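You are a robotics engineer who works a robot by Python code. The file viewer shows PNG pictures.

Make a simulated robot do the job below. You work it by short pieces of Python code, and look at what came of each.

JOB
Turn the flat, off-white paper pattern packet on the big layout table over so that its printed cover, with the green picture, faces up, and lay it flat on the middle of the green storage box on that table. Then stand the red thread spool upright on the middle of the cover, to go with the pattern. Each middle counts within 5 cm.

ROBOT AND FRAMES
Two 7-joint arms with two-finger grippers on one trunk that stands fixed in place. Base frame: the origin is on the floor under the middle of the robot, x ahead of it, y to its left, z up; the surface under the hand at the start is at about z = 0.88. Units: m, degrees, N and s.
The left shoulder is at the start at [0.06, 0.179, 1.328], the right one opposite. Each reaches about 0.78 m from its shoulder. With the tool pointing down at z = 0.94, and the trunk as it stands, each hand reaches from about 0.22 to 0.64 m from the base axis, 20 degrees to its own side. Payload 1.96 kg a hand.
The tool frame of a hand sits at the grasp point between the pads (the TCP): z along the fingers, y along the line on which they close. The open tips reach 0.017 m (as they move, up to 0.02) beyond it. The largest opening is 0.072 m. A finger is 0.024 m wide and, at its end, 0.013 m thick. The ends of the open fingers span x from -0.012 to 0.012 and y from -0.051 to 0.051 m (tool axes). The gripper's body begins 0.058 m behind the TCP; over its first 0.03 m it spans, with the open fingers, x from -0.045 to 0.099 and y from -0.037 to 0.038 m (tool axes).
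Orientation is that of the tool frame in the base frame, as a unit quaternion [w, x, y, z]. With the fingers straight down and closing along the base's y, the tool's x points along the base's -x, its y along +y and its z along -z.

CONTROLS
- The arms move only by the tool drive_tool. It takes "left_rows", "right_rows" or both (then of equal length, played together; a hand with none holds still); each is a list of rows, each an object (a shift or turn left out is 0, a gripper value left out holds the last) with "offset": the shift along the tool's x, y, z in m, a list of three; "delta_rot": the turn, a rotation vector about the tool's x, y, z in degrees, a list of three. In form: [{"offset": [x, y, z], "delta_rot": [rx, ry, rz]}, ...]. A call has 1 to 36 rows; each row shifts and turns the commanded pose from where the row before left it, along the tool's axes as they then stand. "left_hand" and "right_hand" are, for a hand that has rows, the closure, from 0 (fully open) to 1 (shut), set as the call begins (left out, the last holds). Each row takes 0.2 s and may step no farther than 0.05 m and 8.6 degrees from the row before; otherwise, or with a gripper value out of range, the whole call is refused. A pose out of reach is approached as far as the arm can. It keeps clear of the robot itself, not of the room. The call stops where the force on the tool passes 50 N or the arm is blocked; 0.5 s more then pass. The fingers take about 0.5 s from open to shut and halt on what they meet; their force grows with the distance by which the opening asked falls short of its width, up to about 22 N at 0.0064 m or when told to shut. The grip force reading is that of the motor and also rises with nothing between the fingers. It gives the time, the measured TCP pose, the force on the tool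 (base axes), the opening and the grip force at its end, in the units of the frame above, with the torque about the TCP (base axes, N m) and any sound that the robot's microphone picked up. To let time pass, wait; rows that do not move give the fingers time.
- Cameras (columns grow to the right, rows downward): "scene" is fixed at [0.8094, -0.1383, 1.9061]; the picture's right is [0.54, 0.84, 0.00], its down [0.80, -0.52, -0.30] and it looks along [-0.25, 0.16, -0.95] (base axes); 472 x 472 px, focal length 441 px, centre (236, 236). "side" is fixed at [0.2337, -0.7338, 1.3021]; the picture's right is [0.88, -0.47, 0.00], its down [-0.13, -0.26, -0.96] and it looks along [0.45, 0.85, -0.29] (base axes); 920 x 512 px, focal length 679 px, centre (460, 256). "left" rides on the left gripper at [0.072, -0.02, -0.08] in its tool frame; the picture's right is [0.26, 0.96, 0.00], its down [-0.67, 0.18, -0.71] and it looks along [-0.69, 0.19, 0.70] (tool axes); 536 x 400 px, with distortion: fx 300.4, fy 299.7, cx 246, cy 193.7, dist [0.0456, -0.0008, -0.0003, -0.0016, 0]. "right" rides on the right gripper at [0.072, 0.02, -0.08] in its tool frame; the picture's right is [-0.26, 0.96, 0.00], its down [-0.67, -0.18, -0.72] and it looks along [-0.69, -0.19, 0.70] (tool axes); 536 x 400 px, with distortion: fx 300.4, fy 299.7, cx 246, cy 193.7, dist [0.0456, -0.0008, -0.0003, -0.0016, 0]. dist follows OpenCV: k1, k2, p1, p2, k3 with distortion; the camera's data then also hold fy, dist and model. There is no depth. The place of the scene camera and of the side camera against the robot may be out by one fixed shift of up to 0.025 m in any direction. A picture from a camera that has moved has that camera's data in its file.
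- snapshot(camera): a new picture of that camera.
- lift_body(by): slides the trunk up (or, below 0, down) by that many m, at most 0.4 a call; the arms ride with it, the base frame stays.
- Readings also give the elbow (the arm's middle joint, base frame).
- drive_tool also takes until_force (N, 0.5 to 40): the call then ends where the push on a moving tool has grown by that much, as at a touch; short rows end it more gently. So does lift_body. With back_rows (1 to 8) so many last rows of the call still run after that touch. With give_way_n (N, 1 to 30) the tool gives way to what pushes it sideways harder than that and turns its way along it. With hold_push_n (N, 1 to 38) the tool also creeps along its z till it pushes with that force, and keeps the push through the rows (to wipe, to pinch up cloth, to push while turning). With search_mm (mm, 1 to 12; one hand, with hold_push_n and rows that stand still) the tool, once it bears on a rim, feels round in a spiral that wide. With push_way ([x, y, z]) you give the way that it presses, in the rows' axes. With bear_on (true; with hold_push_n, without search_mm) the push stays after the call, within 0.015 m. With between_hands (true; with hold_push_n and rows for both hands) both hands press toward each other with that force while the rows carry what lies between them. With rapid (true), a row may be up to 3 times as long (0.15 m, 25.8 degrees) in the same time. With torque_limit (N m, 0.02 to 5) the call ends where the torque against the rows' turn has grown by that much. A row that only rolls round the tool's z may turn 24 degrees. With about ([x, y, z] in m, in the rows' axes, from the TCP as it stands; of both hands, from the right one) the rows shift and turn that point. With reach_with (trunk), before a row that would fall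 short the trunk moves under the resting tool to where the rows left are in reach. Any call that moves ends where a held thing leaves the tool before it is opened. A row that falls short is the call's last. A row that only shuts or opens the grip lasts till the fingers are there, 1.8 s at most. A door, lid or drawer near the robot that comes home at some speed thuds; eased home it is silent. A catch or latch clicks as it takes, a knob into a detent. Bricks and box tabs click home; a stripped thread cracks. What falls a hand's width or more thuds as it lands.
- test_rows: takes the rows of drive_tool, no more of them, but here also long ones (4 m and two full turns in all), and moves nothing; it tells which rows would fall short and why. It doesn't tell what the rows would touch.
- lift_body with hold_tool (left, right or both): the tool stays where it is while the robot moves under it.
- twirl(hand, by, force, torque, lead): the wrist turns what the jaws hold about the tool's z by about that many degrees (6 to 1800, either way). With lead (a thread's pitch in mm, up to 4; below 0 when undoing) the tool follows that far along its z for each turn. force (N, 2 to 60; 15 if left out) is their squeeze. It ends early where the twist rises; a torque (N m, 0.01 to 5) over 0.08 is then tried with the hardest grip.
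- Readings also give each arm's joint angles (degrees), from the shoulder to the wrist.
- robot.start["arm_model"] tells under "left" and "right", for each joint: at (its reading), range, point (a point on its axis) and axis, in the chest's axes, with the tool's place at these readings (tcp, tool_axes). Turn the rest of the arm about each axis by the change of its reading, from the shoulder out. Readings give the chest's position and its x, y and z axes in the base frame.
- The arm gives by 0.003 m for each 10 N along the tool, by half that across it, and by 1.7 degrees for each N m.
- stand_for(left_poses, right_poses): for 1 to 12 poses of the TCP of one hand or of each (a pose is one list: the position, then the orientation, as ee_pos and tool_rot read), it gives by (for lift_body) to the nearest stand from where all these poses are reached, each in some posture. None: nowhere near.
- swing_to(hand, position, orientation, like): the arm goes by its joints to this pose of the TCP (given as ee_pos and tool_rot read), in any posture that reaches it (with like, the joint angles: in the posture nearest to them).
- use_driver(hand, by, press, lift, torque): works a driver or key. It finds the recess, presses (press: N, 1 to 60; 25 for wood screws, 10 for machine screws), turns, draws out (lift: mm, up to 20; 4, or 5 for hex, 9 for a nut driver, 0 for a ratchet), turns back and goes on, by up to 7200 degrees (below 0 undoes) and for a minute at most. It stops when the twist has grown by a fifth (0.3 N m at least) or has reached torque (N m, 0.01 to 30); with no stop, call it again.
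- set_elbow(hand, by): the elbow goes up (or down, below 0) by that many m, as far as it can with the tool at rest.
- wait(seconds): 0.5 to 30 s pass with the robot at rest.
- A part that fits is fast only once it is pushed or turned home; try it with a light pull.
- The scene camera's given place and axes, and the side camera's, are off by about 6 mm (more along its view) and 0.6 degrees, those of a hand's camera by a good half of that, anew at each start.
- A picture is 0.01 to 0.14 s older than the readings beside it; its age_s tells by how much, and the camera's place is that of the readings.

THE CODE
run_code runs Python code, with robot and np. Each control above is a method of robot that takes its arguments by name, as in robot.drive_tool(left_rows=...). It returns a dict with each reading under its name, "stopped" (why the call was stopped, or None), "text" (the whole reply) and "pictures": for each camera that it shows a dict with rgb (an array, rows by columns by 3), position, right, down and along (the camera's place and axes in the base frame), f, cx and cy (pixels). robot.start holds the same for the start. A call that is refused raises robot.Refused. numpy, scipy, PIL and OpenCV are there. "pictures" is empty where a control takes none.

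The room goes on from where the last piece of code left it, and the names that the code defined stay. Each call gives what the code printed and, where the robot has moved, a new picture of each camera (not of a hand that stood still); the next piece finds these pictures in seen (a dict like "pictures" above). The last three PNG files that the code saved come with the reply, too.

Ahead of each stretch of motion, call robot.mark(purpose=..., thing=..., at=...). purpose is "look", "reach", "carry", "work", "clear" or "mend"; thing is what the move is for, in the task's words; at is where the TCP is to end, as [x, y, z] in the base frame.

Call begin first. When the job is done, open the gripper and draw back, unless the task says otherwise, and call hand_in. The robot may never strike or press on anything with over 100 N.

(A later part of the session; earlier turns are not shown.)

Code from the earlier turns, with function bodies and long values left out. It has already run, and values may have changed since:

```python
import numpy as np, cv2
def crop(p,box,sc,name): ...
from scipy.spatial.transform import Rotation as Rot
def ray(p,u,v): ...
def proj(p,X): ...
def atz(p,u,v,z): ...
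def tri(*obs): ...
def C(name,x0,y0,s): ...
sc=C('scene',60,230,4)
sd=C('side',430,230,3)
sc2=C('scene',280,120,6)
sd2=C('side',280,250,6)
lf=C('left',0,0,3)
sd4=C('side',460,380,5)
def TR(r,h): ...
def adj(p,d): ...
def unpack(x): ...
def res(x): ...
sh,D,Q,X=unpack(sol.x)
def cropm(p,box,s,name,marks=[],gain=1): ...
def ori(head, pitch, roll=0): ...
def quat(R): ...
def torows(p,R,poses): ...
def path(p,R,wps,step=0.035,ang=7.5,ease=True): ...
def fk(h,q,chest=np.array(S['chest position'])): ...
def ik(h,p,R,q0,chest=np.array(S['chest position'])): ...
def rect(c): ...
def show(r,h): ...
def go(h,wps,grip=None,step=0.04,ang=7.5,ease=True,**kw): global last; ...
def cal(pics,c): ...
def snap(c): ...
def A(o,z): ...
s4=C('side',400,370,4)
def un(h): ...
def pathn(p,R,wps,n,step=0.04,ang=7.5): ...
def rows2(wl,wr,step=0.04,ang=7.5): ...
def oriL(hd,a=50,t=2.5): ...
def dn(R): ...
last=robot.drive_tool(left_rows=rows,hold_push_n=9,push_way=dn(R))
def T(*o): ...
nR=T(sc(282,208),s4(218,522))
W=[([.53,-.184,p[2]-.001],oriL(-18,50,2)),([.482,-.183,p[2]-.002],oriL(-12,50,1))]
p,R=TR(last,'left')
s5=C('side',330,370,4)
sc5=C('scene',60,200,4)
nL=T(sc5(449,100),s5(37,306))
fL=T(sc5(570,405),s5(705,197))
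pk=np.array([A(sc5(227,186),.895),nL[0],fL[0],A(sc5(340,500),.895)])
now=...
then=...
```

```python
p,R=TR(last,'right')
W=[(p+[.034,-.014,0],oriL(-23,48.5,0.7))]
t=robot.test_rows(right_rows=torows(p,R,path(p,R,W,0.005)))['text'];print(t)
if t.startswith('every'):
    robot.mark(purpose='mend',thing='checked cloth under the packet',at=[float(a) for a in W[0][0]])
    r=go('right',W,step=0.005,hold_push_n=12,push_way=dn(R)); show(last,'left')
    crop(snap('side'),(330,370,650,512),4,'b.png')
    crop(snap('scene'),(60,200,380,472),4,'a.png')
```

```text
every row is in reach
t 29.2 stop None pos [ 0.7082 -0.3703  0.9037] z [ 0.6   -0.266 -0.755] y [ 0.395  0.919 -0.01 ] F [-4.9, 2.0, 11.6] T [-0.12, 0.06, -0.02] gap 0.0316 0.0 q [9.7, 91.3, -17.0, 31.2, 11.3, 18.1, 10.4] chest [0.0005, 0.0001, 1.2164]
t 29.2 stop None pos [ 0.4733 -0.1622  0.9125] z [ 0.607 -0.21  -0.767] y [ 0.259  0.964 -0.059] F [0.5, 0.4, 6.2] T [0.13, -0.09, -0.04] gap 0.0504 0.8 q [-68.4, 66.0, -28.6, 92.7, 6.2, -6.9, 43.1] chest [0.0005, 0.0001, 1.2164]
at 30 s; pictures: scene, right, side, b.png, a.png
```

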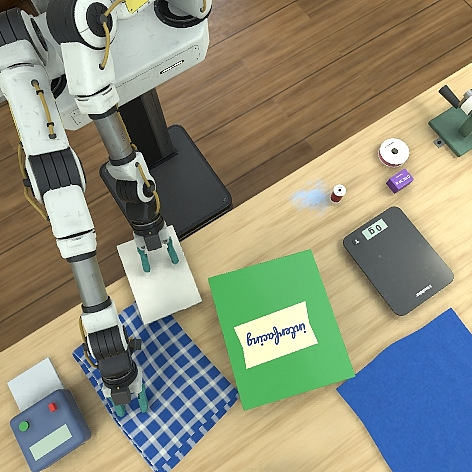

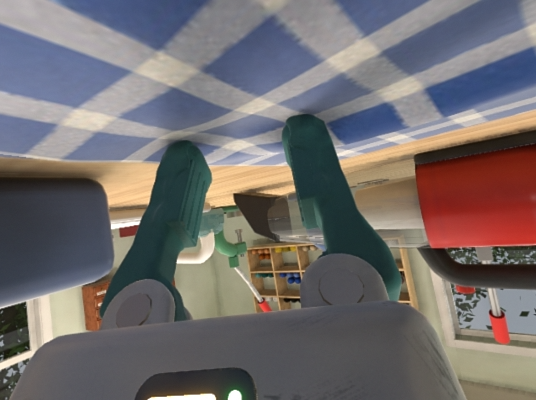

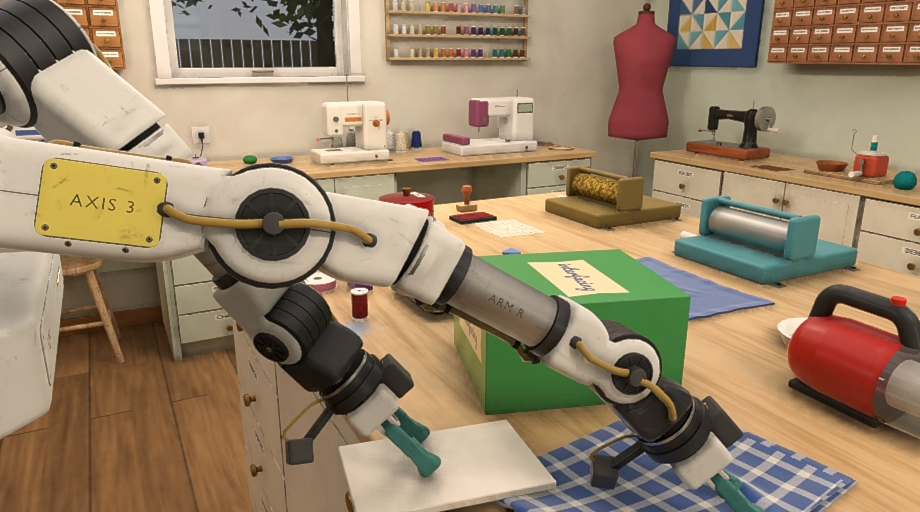

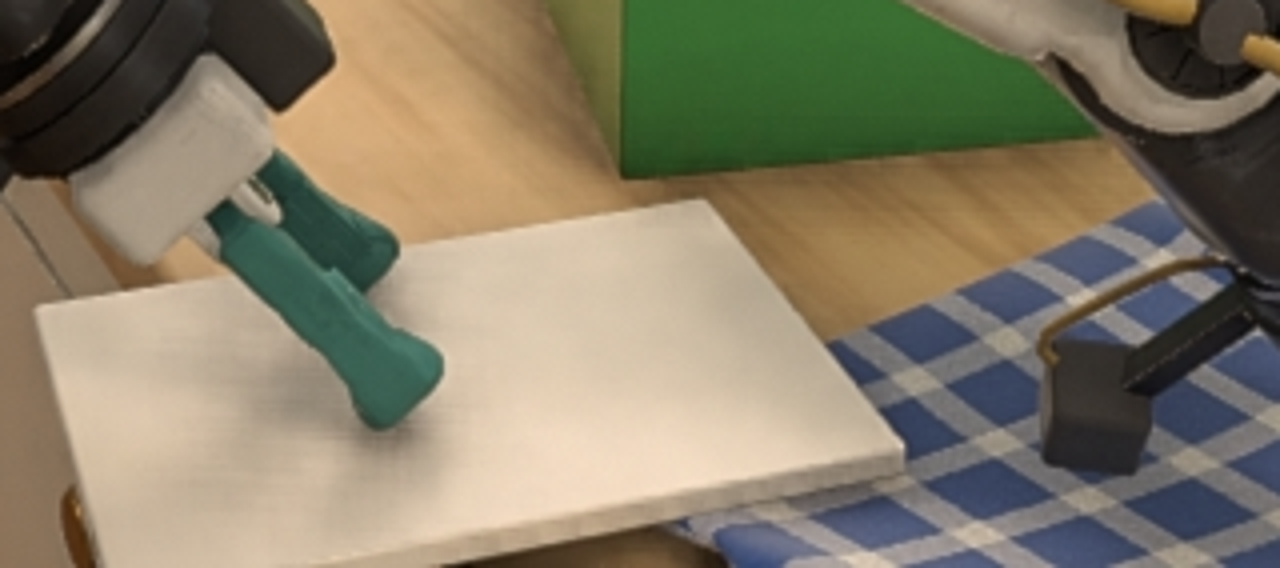

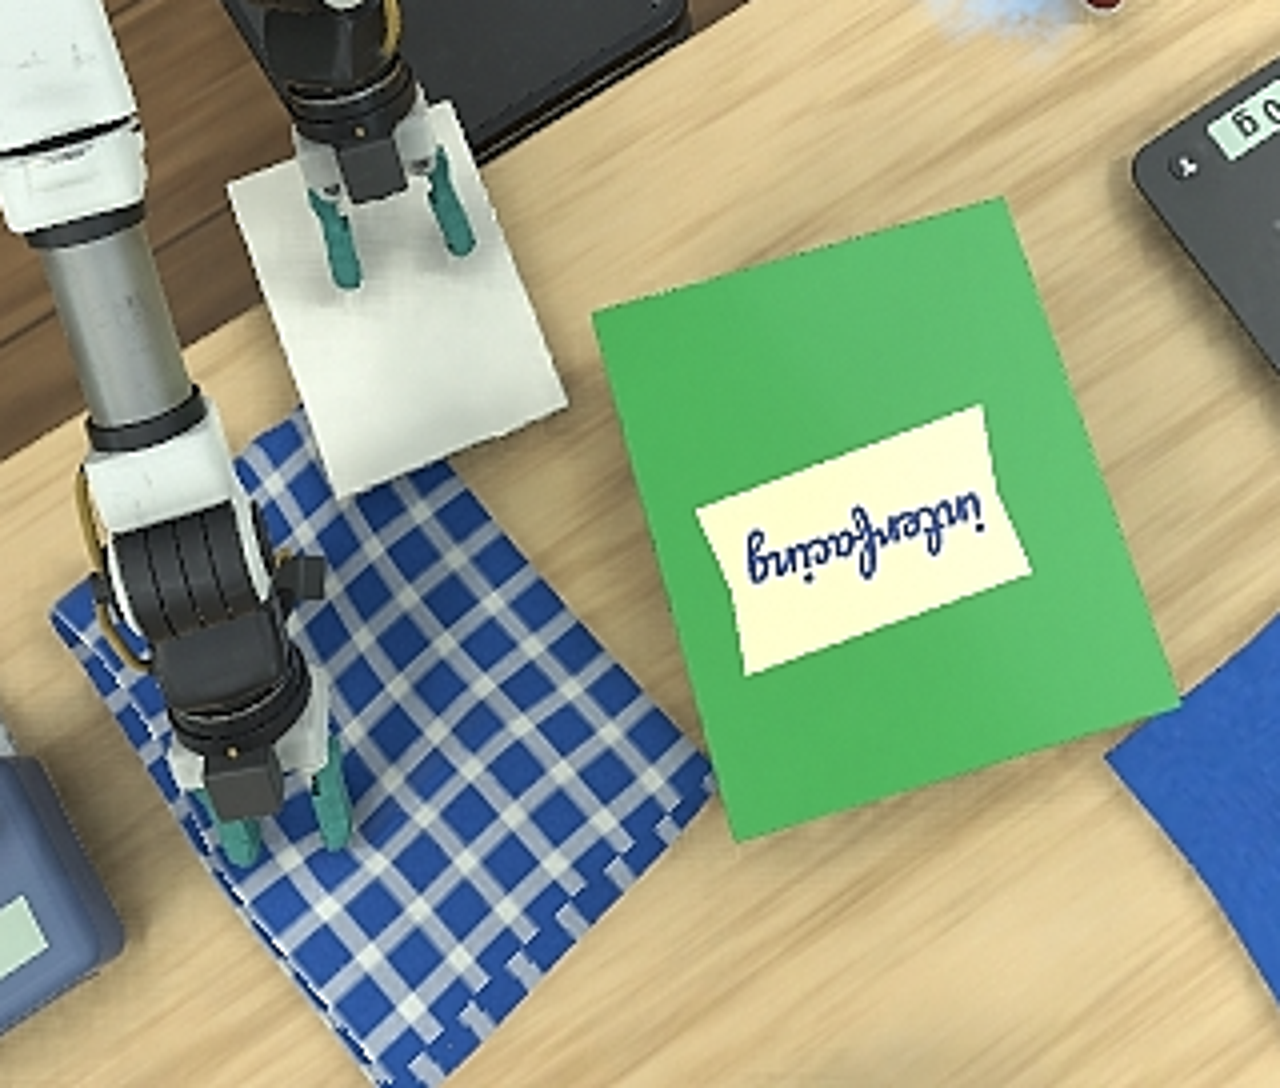

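```python
cn=np.array([A(sc5(50,610),.886),A(s5(660,526),.882),A(sc5(717,789),.882),A(('side',857,481),.881)])
ct=np.array([A(sc(75,463),.886),A(sd4(95,408),.887),A(sc(738,750),.882),A(sd(1337,790),.881)])
print(cn,cn-ct,(cn-ct).mean(0))
# spool
print(X['spool_top'],T(sc2(335,467),sd2(481,410)),np.linalg.norm(A(lf(807,162),.930)-A(lf(895,162),.930)),np.linalg.norm(A(sd2(421,247),.930)-A(sd2(531,245),.930)))
hd=-3
g=np.array([.3935,-.1632,.888])+0.019*un(-10.2)
wl=[([.472,-.158,.945],oriL(-14,50,3)),([.475,-.06,1.0],ori(-8,49)),([.49,.14,1.01],ori(4,44)),(np.r_[X['spool_top'][:2],.914]-0.085*ori(10,41)[:,2],ori(10,41))]
wr=[([.70,-.368,.935],ori(-22,48)),([.60,-.335,.995],ori(-14,42,12)),([.45,-.265,.985],ori(-3,24,48)),([.375,-.20,.945],ori(0,9,75)),(g-.046*un(hd),ori(hd,0,87))]
rw=rows2(wl,wr); print(len(rw['left_rows']),robot.test_rows(**rw)['text'])
p,R=TR(last,'right'); pl,Rl=TR(last,'left')
for hd in (0,-3,-6,-10):
    W=wr[:-1]+[(g-.046*un(hd),ori(hd,0,87)),(g,ori(hd,0,87)),(g+[0.01,0,.06],ori(hd,0,80)),([.44,-.17,1.06],ori(-5,0,0)),([.60,.013,1.025],ori(-17-(hd+10),0,-90))]
    print(hd,robot.test_rows(right_rows=torows(p,R,W),left_rows=torows(pl,Rl,wl+[wl[-1]]*(len(W)-4)))['text'])
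```

```text
[[ 0.5395 -0.4322  0.886 ]
 [ 0.5142 -0.2528  0.882 ]
 [ 0.8203 -0.1737  0.882 ]
 [ 0.865  -0.3975  0.881 ]] [[ 0.0054 -0.0183  0.    ]
 [-0.0159 -0.0608 -0.005 ]
 [-0.04    0.0129  0.    ]
 [ 0.003   0.021   0.    ]] [-0.0119 -0.0113 -0.0013]
[0.5646 0.2788 0.9302] (array([0.5642, 0.2798, 0.8804]), [0.0005, 0.0005]) 0.030139430690904977 0.030259288460848223
16 every row is in reach
0 every row is in reach
-3 every row is in reach
-6 every row is in reach
-10 every row is in reach
at 33 s; pictures: scene, side
```

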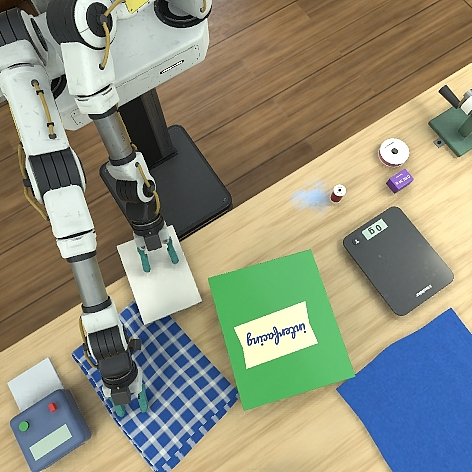

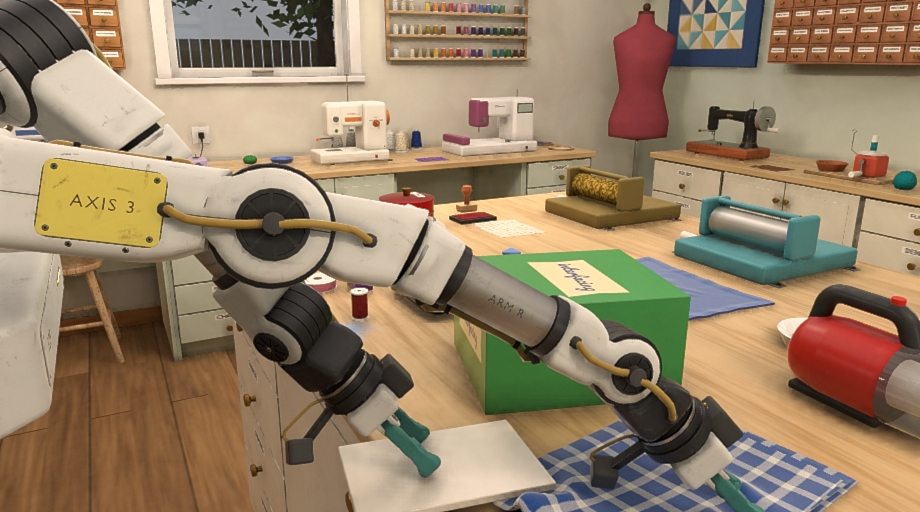

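```python
hd=-7
wl=[([.473,-.161,.94],oriL(-15,50,3)),([.475,-.06,1.0],ori(-8,49)),([.49,.14,1.01],ori(4,44)),(np.r_[X['spool_top'][:2],.914]-0.085*ori(10,41)[:,2],ori(10,41))]
wr=[([.703,-.369,.935],ori(-23,48)),([.60,-.335,.995],ori(-14,42,12)),([.45,-.265,.99],ori(-3,24,48)),([.367,-.2,.96],ori(-1,9,75)),([.357,-.168,.915],ori(-5,2,84)),(g-.048*un(hd),ori(hd,0,87))]
rw=rows2(wl,wr); n=len(rw['left_rows']); t=robot.test_rows(**rw)['text']; print(n,t)
def boxdist(Xs,c,h,half):
    L=(np.array(Xs)-c)@Rot.from_euler('z',h,degrees=True).as_matrix(); return np.linalg.norm(np.maximum(np.abs(L)-half,0),axis=1).min()
def handpts(gap,s=1): return np.array([[x,y*(gap/2+.015),z] for x in(-.012,.012) for y in(-1,1) for z in(.02,0,-.03)]+[[x,y,z] for x in(-.045,.03) for y in(-.038,.038) for z in(-.058,-.1)]+[[.085,.02*s+y,-.073] for y in(-.014,.014)]+[[.101,.02*s+y,-.089] for y in(-.014,.014)])
p,R=TR(last,'right')
d=[boxdist(a+handpts(.04)@B.T,[.4915,-.1808,.888],-10.2,[.1,.07,.008]) for a,B in pathn(p,R,wr,60)]; print(min(d))
if t.startswith('every') and min(d)>.005:
    robot.mark(purpose='reach',thing='paper pattern packet',at=[float(a) for a in g])
    last=robot.drive_tool(**rw,right_hand=0.42); show(last,'left'); show(last,'right')
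    crop(snap('side'),(250,370,570,512),4,'b.png')
    crop(snap('scene'),(60,170,380,472),4,'a.png')
```

```text
17 every row is in reach
0.012989517913609042
t 41.2 stop None pos [0.5002 0.2672 0.9629] z [ 0.742  0.129 -0.658] y [-0.174  0.985 -0.002] F [0.9, 0.1, 0.4] T [-0.02, 0.02, 0.0] gap 0.0504 0.1 q [-27.2, 55.0, -38.9, 125.0, -17.1, -43.1, 44.1] chest [0.0034, -0.0012, 1.2167]
t 41.2 stop None pos [ 0.3658 -0.1619  0.88  ] z [ 0.993 -0.116 -0.001] y [0.007 0.044 0.999] F [-0.2, 1.1, -0.2] T [-0.02, -0.03, -0.01] gap 0.0417 0.0 q [57.5, 110.8, 21.6, 118.9, -55.4, -102.7, 34.6] chest [0.0034, -0.0012, 1.2167]
at 41 s; pictures: scene, right, left, side, b.png, a.png
```

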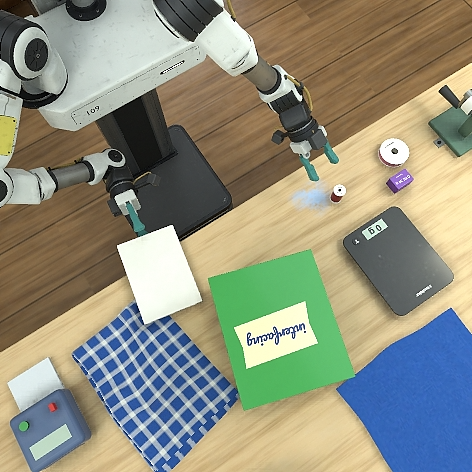

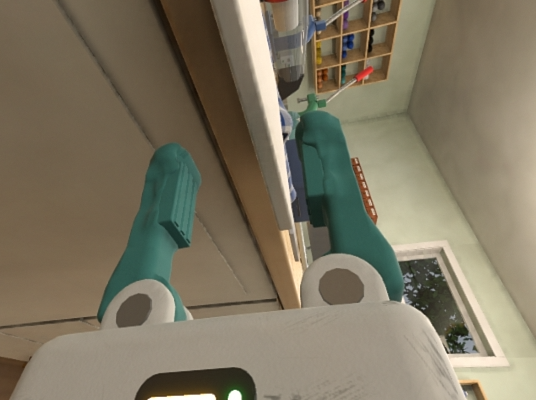

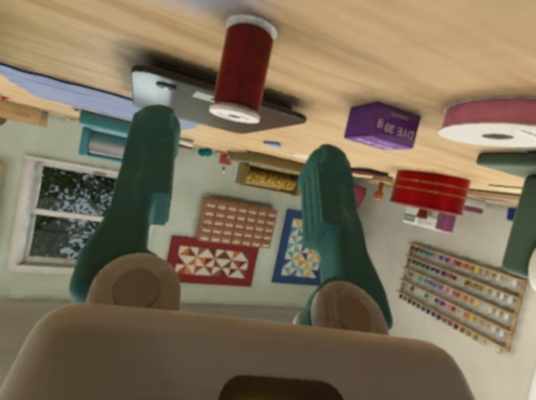

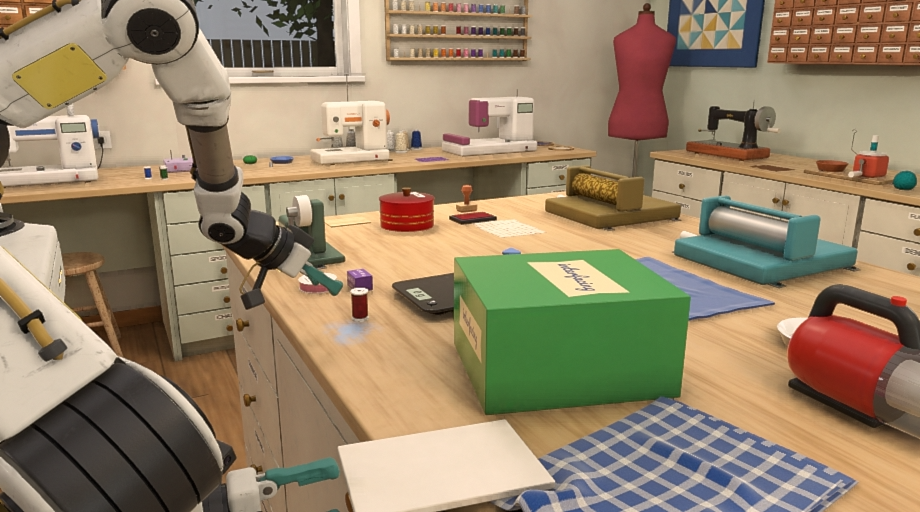

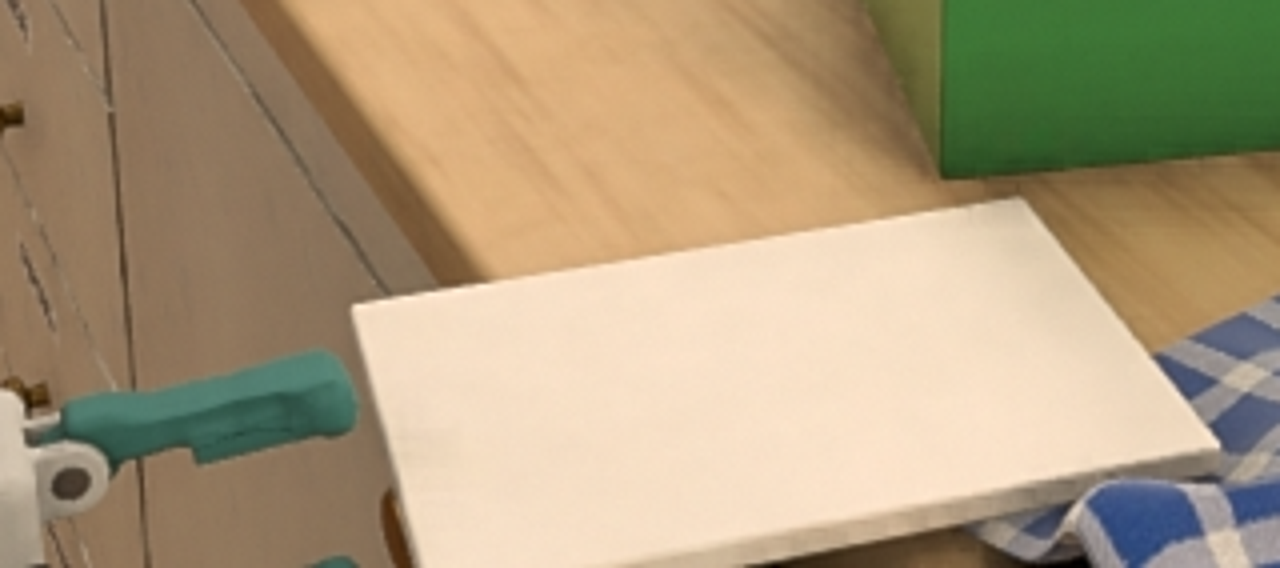

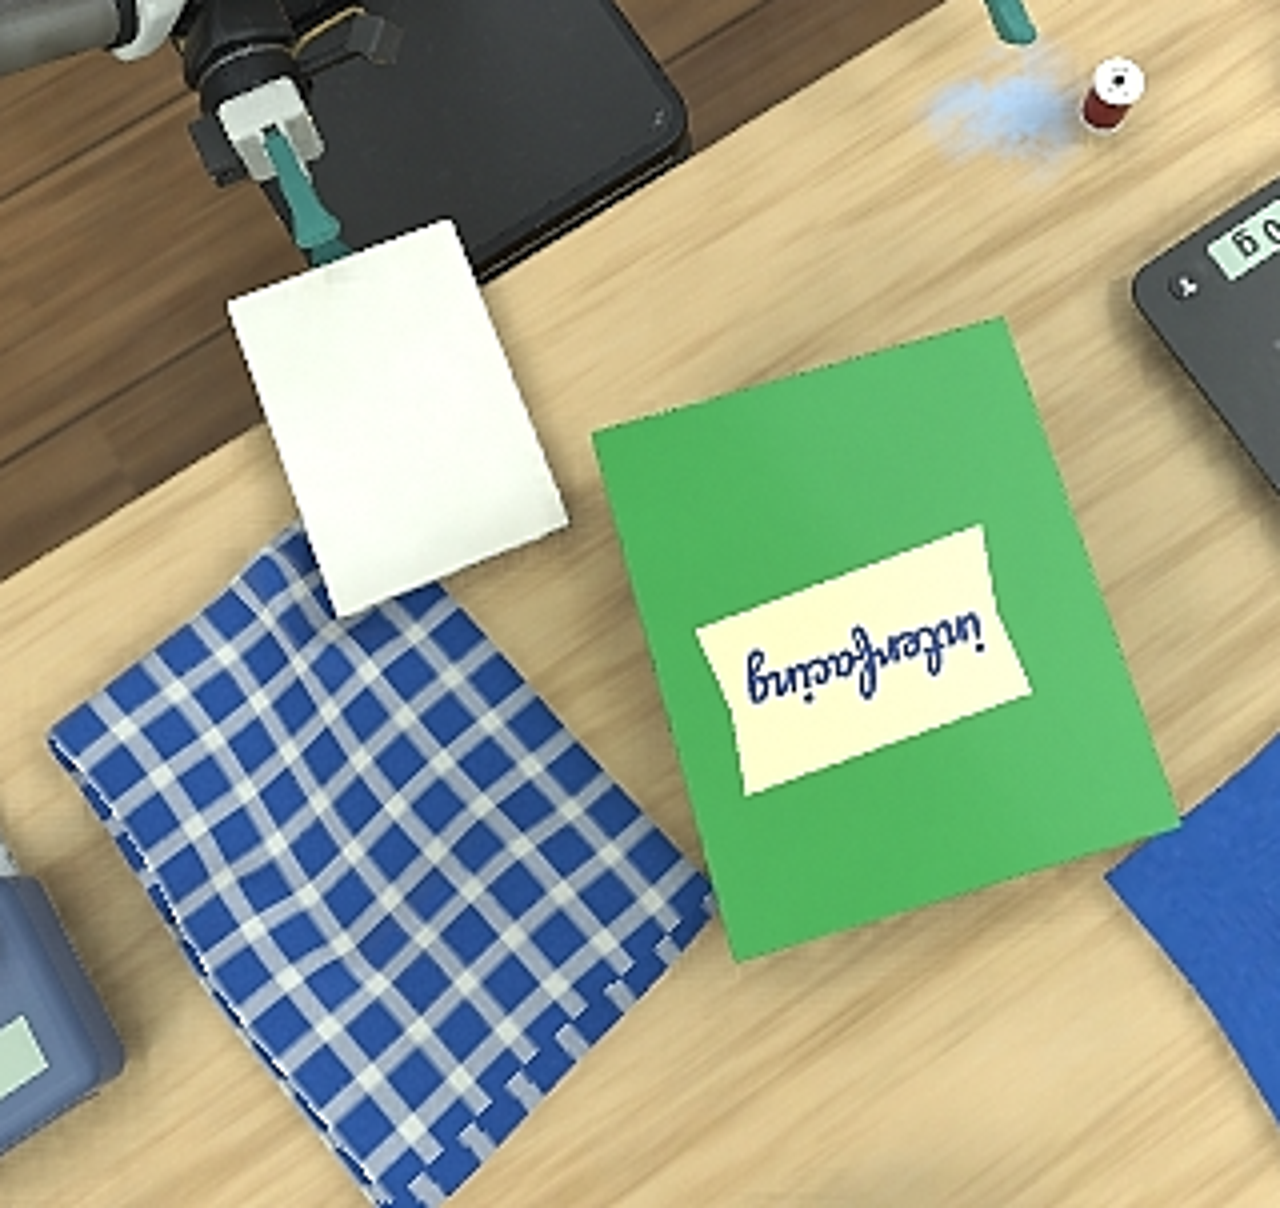

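```python
cr=cal(seen,'right'); sc6=C('scene',60,170,4)
mk=[]
for f in (0,.25,.5,.75):
    a=pk[0]*(1-f)+pk[1]*f; mk+=[a,a-[0,0,.0068]]
mk+=[[.449,y,.8803] for y in(-.15,-.2,-.3,-.4)]
cropm(cr,(120,0,400,280),4,'a.png',mk)
cl=cal(seen,'left')
sp=X['spool_top']
cropm(cl,(120,0,400,200),4,'b.png',[sp]+[np.r_[sp[:2],z]+.015*un(a) for a in range(0,360,45) for z in (.8803,.9302)])
```

```text
at 41 s; pictures: a.png, b.png
```

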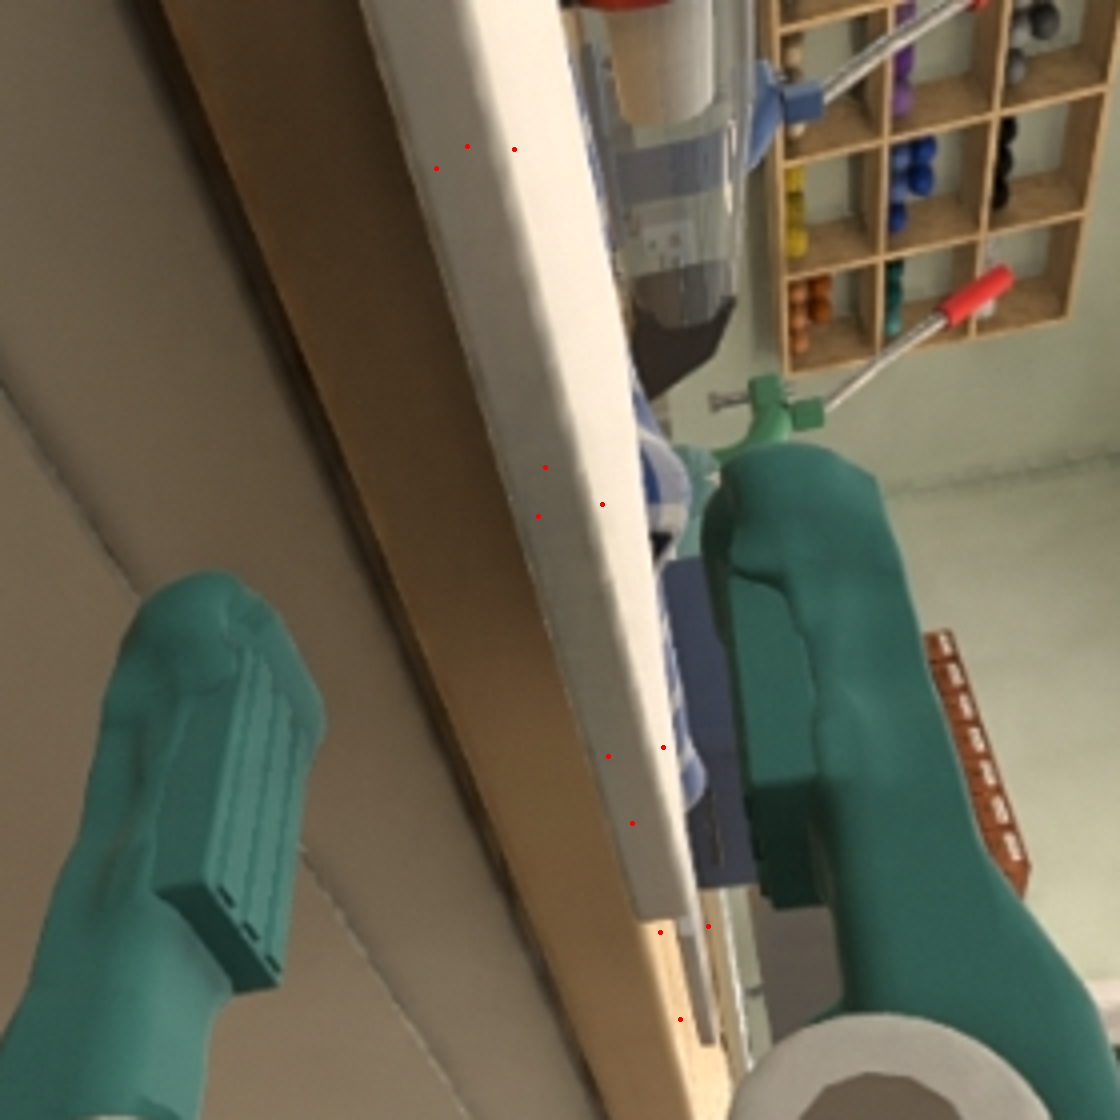

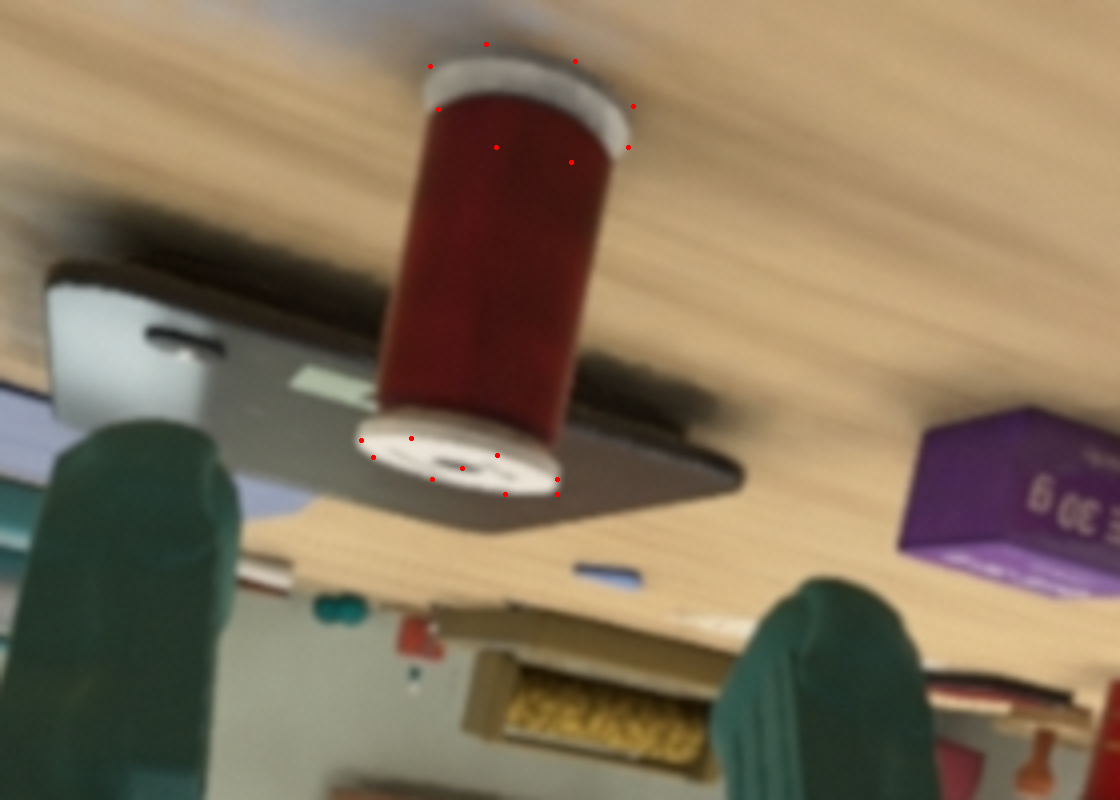

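```python
g=np.array([.4135,-.1668,.8862])
robot.mark(purpose='reach',thing='paper pattern packet',at=[float(a) for a in g])
go('right',[(g-.028*un(-7),ori(-7,0,87.5)),(g,ori(-7,0,87.5))],step=0.016)
Z0={'offset':[0,0,0],'delta_rot':[0,0,0]}
last=robot.drive_tool(right_rows=[Z0],right_hand=1.0); show(last,'right')
p,R=TR(last,'right')
ub=un(-17.2); be=np.array([.6245,.0062,1.0186])
gp=be-0.028*ub+[0,0,.0035]
pkpts=np.array([np.array([.4912,-.1808,p[2]])+a*un(-10.2)+b*un(79.8) for a in np.linspace(-.1,.1,11) for b in np.linspace(-.07,.07,9)])
pkl=(pkpts-p)@R
W=[(p+[0,0,.045],ori(-7,-1,85)),([.418,-.165,1.01],ori(-8,-2,42)),([.44,-.14,1.085],ori(-10,-2,-15)),([.52,-.055,1.095],ori(-15,-1,-66)),(gp+[-.006,-.004,.035],ori(-20,0,-89)),(gp+[0,0,.014],ori(-20.4,0,-90))]
pp=pathn(p,R,W,80)
print('box',min(boxdist(a+pkl@B.T,[.748,-.0321,.9494],-17.2,[.1294,.11,.0692]) for a,B in pp[:-5]),'table',np.array([(a+pkl@B.T)[:,2].min() for a,B in pp[::6]]))
rows=torows(p,R,path(p,R,W,0.035,7.8)); print(len(rows),robot.test_rows(right_rows=rows)['text'])
```

```text
t 42.8 stop None pos [ 0.4131 -0.1673  0.8882] z [ 0.992 -0.126 -0.003] y [0.009 0.044 0.999] F [-0.5, 0.2, 0.0] T [0.0, -0.02, 0.0] gap 0.0417 0.0 q [56.7, 108.5, 28.2, 116.4, -50.6, -96.6, 35.1] chest [0.0035, -0.0011, 1.2167]
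t 44.0 stop None pos [ 0.4136 -0.1671  0.8884] z [ 0.992 -0.127 -0.   ] y [0.006 0.045 0.999] F [-0.1, 1.0, 1.0] T [-0.03, 0.0, -0.02] gap 0.0087 21.8 q [56.6, 108.5, 28.3, 116.3, -50.6, -96.6, 35.1] chest [0.0036, -0.0011, 1.2167]
box 0.02553273229126786 table [0.8958 0.9403 0.9503 0.955  0.9639 0.9784 0.9949 1.0094 1.0194 1.0312
 1.0454 1.0608 1.0652 1.0387]
26 every row is in reach
at 44 s; pictures: scene, right, side
```

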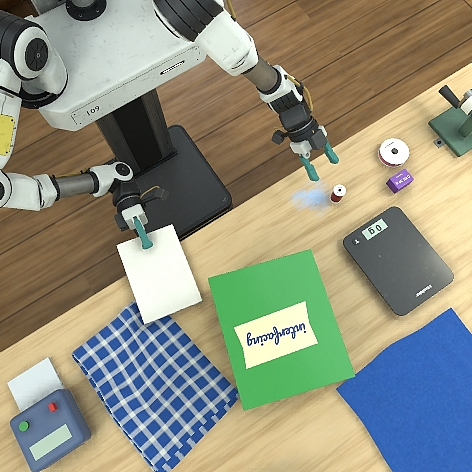

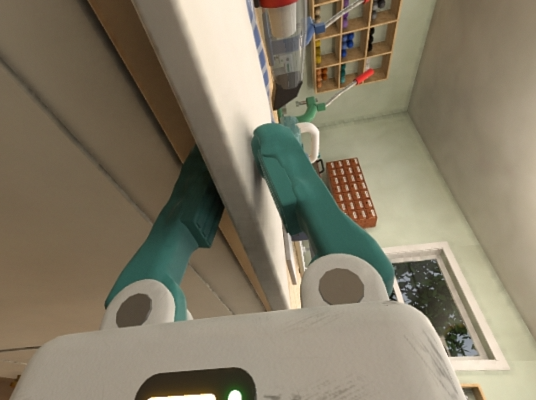

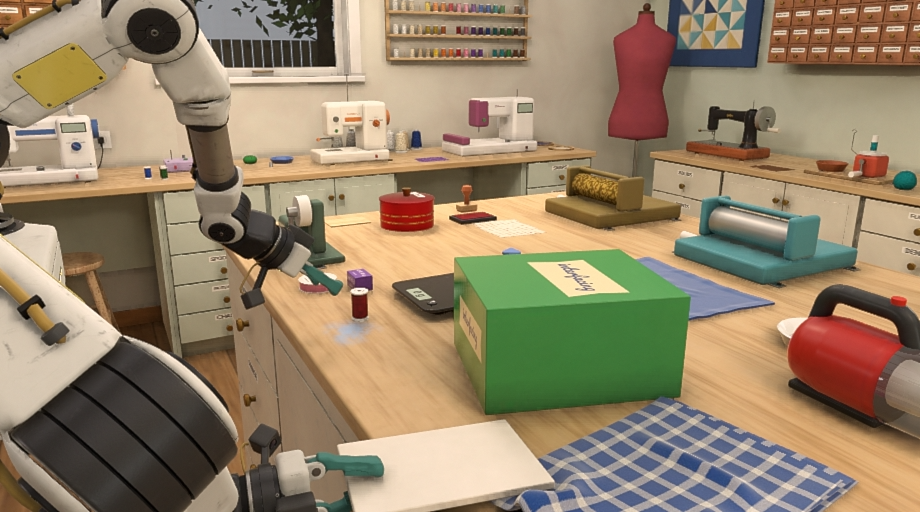

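```python
W[-1]=(gp+[0,0,.02],ori(-20.4,0,-90)); W[-2]=(gp+[-.008,-.005,.042],ori(-20,0,-88))
robot.mark(purpose='carry',thing='paper pattern packet',at=[float(a) for a in gp])
go('right',W,step=0.035,ang=7.8)
crop(snap('side'),(380,200,720,400),4,'b.png')
crop(snap('scene'),(60,170,380,472),4,'a.png')
```

```text
t 50.2 stop None pos [0.5969 0.0134 1.0432] z [ 0.937 -0.349  0.001] y [ 0.001  0.001 -1.   ] F [0.1, -0.1, -1.0] T [0.01, 0.0, 0.02] gap 0.0087 22.7 q [-4.6, 76.4, 41.6, 86.1, 27.1, -93.5, -134.7] chest [0.0043, 0.0002, 1.2173]
at 50 s; pictures: scene, right, side, b.png, a.png
```

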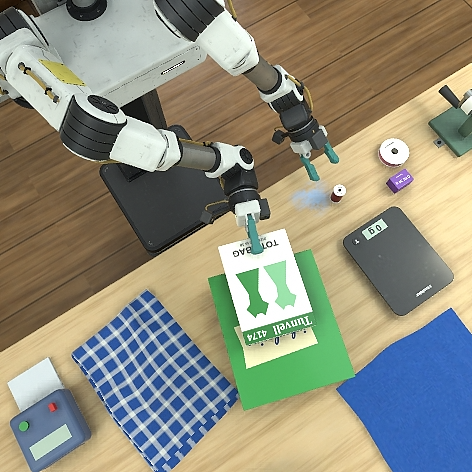

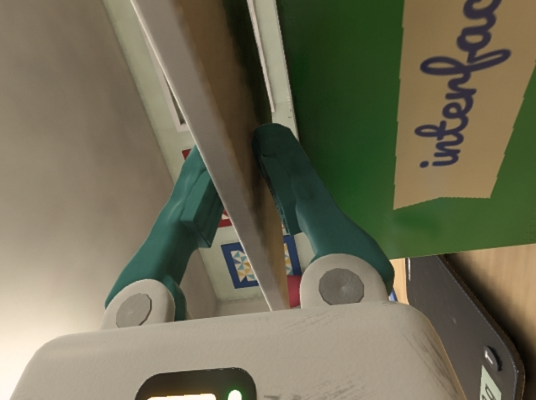

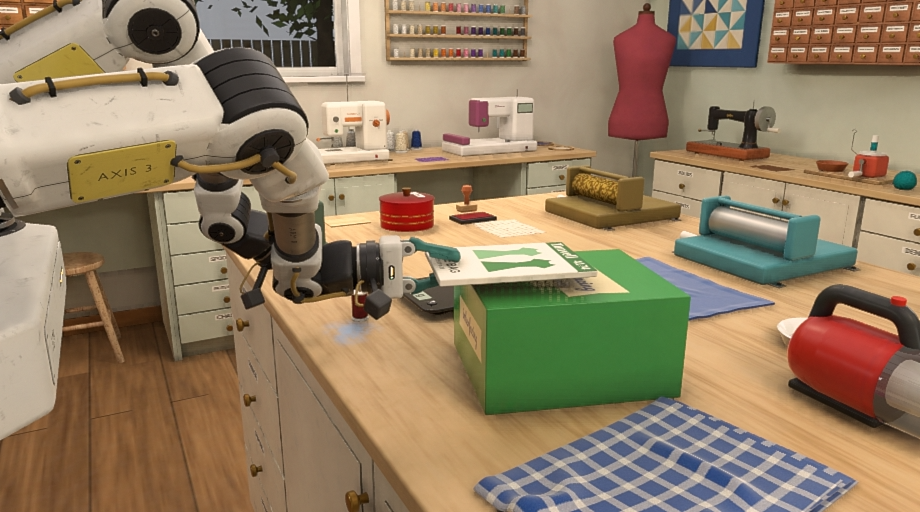

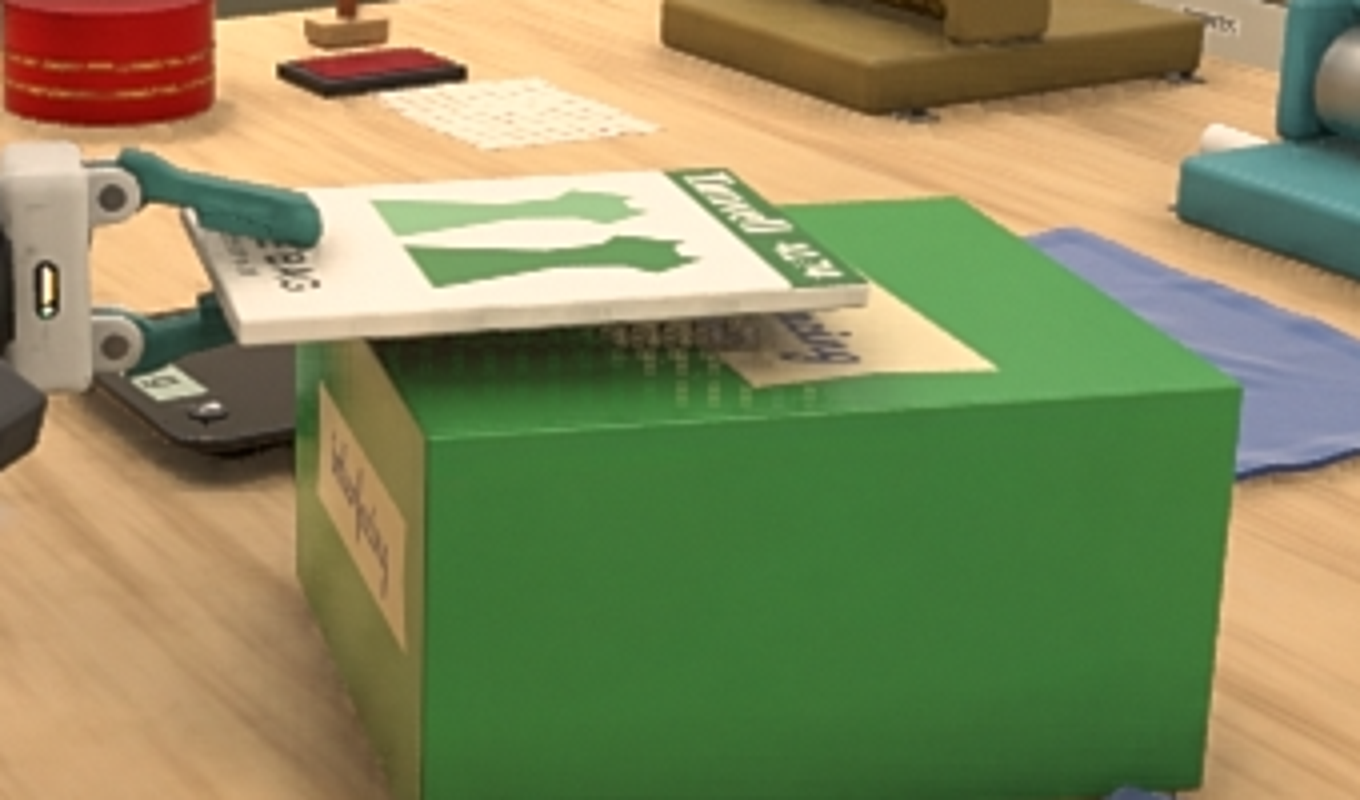

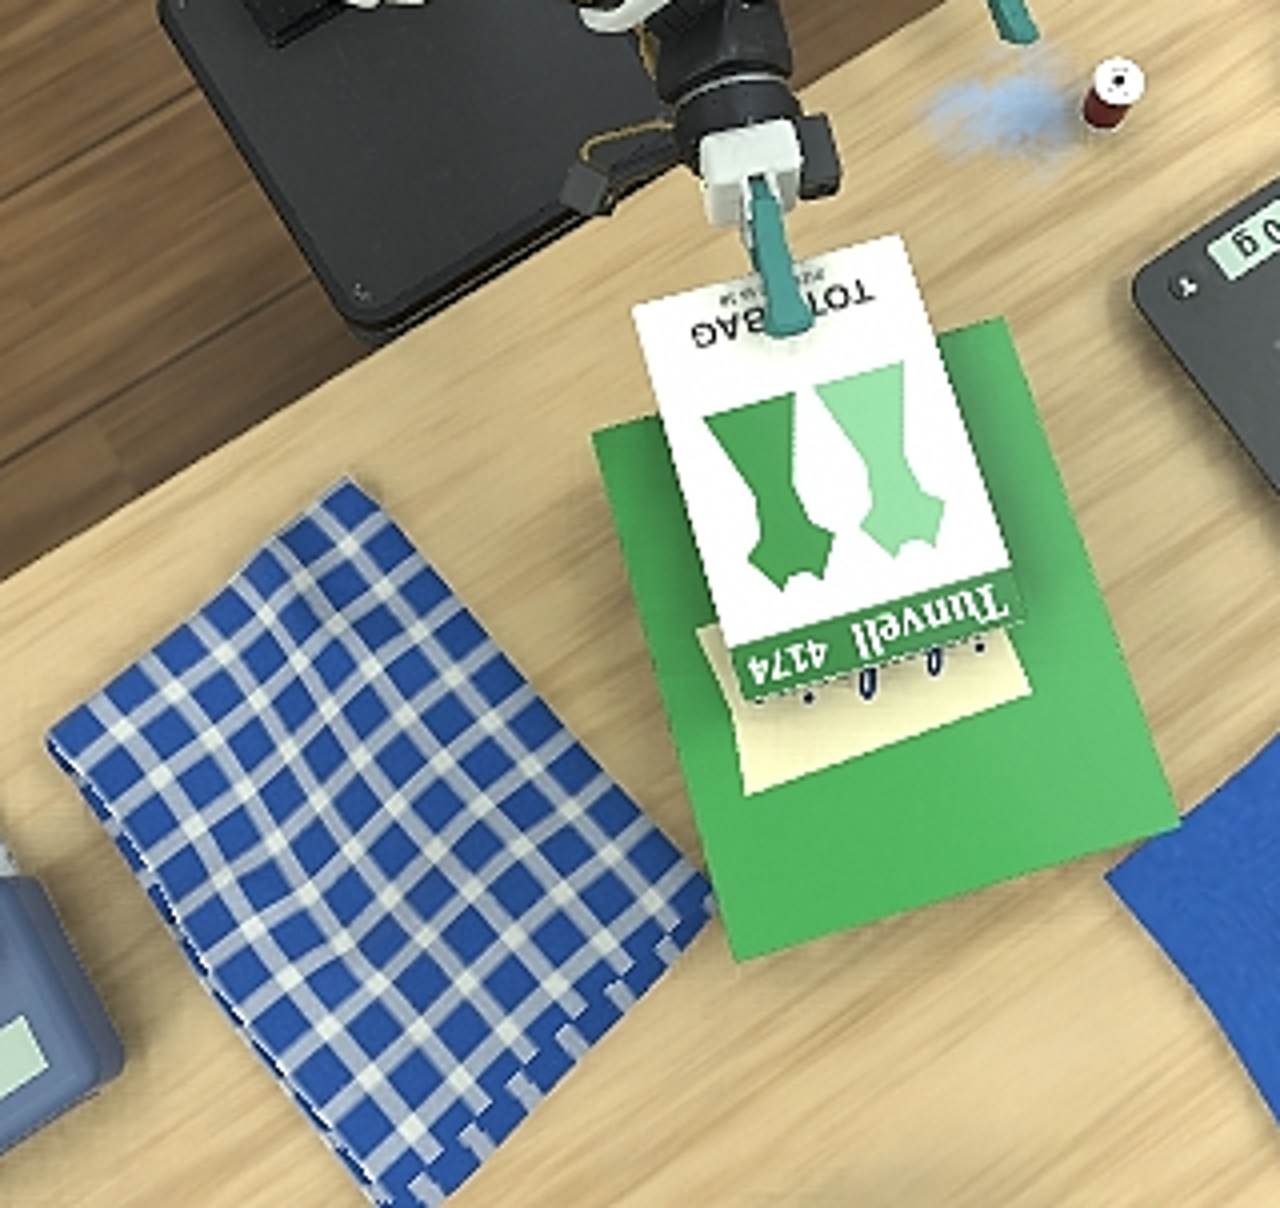

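```python
s6=C('side',380,200,4)
pk=np.array([T(sc6(632,306),s6(240,321))[0],T(sc6(900,234),s6(178,195))[0],T(sc6(1029,622),s6(724,167))[0],T(sc6(743,701),s6(869,284))[0]]); print(pk,rect(pk))
print('thick',1.0475-(lambda o,d:(o+d*((pk[0][1]-o[1])/d[1]))[2])(*ray(Q['side'],*s6(240,344)[1:])),(lambda o,d:(o+d*((pk[0][1]-o[1])/d[1]))[2])(*ray(Q['side'],*s6(240,321)[1:])))
cn=np.array([A(sc6(47,735),.886),A(sc6(347,476),.886),A(sc5(717,789),.882),A(('side',857,481),.881)])
ct=np.array([A(sc(75,463),.886),A(sc(430,240),.886),A(sc(738,750),.882),A(sd(1337,790),.881)])
print(cn,cn-ct,np.linalg.norm(cn-ct,axis=1),(cn-ct).mean(0))
p,R=TR(last,'right'); print('tip to box face',(be-(p+.02*R[:,2]))@ub)
```

```text
[[ 0.5547 -0.0488  1.0458]
 [ 0.5969  0.0851  1.0462]
 [ 0.7878  0.0253  1.0468]
 [ 0.7451 -0.1084  1.0464]] (array([ 0.6711, -0.0117,  1.0463]), array([0.5758, 0.0181, 1.046 ]), np.float64(-17.382090001231422), np.float64(0.1997667182641175), np.float64(0.14036708626338681))
thick 0.009091989378225973 1.0456881012226509
[[ 0.541  -0.4349  0.886 ]
 [ 0.5063 -0.2234  0.886 ]
 [ 0.8203 -0.1737  0.882 ]
 [ 0.865  -0.3975  0.881 ]] [[ 0.0069 -0.0209  0.    ]
 [-0.0284 -0.039   0.    ]
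 [-0.04    0.0129  0.    ]
 [ 0.003   0.021   0.    ]] [0.0221 0.0483 0.042  0.0212] [-0.0146 -0.0065  0.    ]
tip to box face 0.00852676942534253
at 50 s; pictures: none, as the robot has not moved
```

```python
p,R=TR(last,'right')
rows=torows(p,R,[(p+[0,0,-z],R) for z in (.004,.009,.013,.016,.018,.0195,.0205)])
last=robot.drive_tool(right_rows=rows,until_force=2.5); show(last,'right')
p,R=TR(last,'right')
pe=np.array([.5758,.0181,0])
pp0=pe-0.031*ub+[0,0,1.0395]
robot.mark(purpose='clear',thing='paper pattern packet',at=[float(a) for a in p-0.05*ub])
last=robot.drive_tool(right_rows=[Z0],right_hand=0.62); show(last,'right')
go('right',[(p-0.052*ub,ori(-18,0,-90))],step=0.018)
crop(snap('side'),(340,200,720,400),4,'b.png')
```

```text
t 52.1 stop stopped in row 7 (right hand): the force on the tool changed by as much as was asked; the commanded pose now lies on the row's line, as far along as the tool got pos [0.5962 0.0144 1.0251] z [ 0.937 -0.348  0.002] y [ 0.002 -0.    -1.   ] F [-0.5, 0.1, 0.7] T [-0.01, 0.01, 0.01] gap 0.0087 22.0 q [-5.8, 79.1, 40.2, 83.7, 26.5, -93.5, -133.4] chest [0.0041, 0.0001, 1.2173]
t 52.9 stop None pos [0.5967 0.0151 1.0243] z [ 0.937 -0.348  0.   ] y [-0.    -0.002 -1.   ] F [0.8, 1.2, 0.5] T [-0.02, -0.02, 0.0] gap 0.0268 0.1 q [-5.7, 79.0, 40.2, 83.9, 26.5, -93.5, -133.4] chest [0.0043, 0.0002, 1.2173]
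t 54.1 stop None pos [0.5458 0.0301 1.0247] z [ 0.949 -0.315 -0.004] y [-0.005 -0.002 -1.   ] F [-0.3, -0.3, 0.5] T [-0.02, -0.03, 0.01] gap 0.0268 0.0 q [-6.7, 76.5, 41.0, 94.4, 27.8, -100.6, -130.4] chest [0.0041, 0.0003, 1.2173]
at 54 s; pictures: scene, right, side, b.png
```

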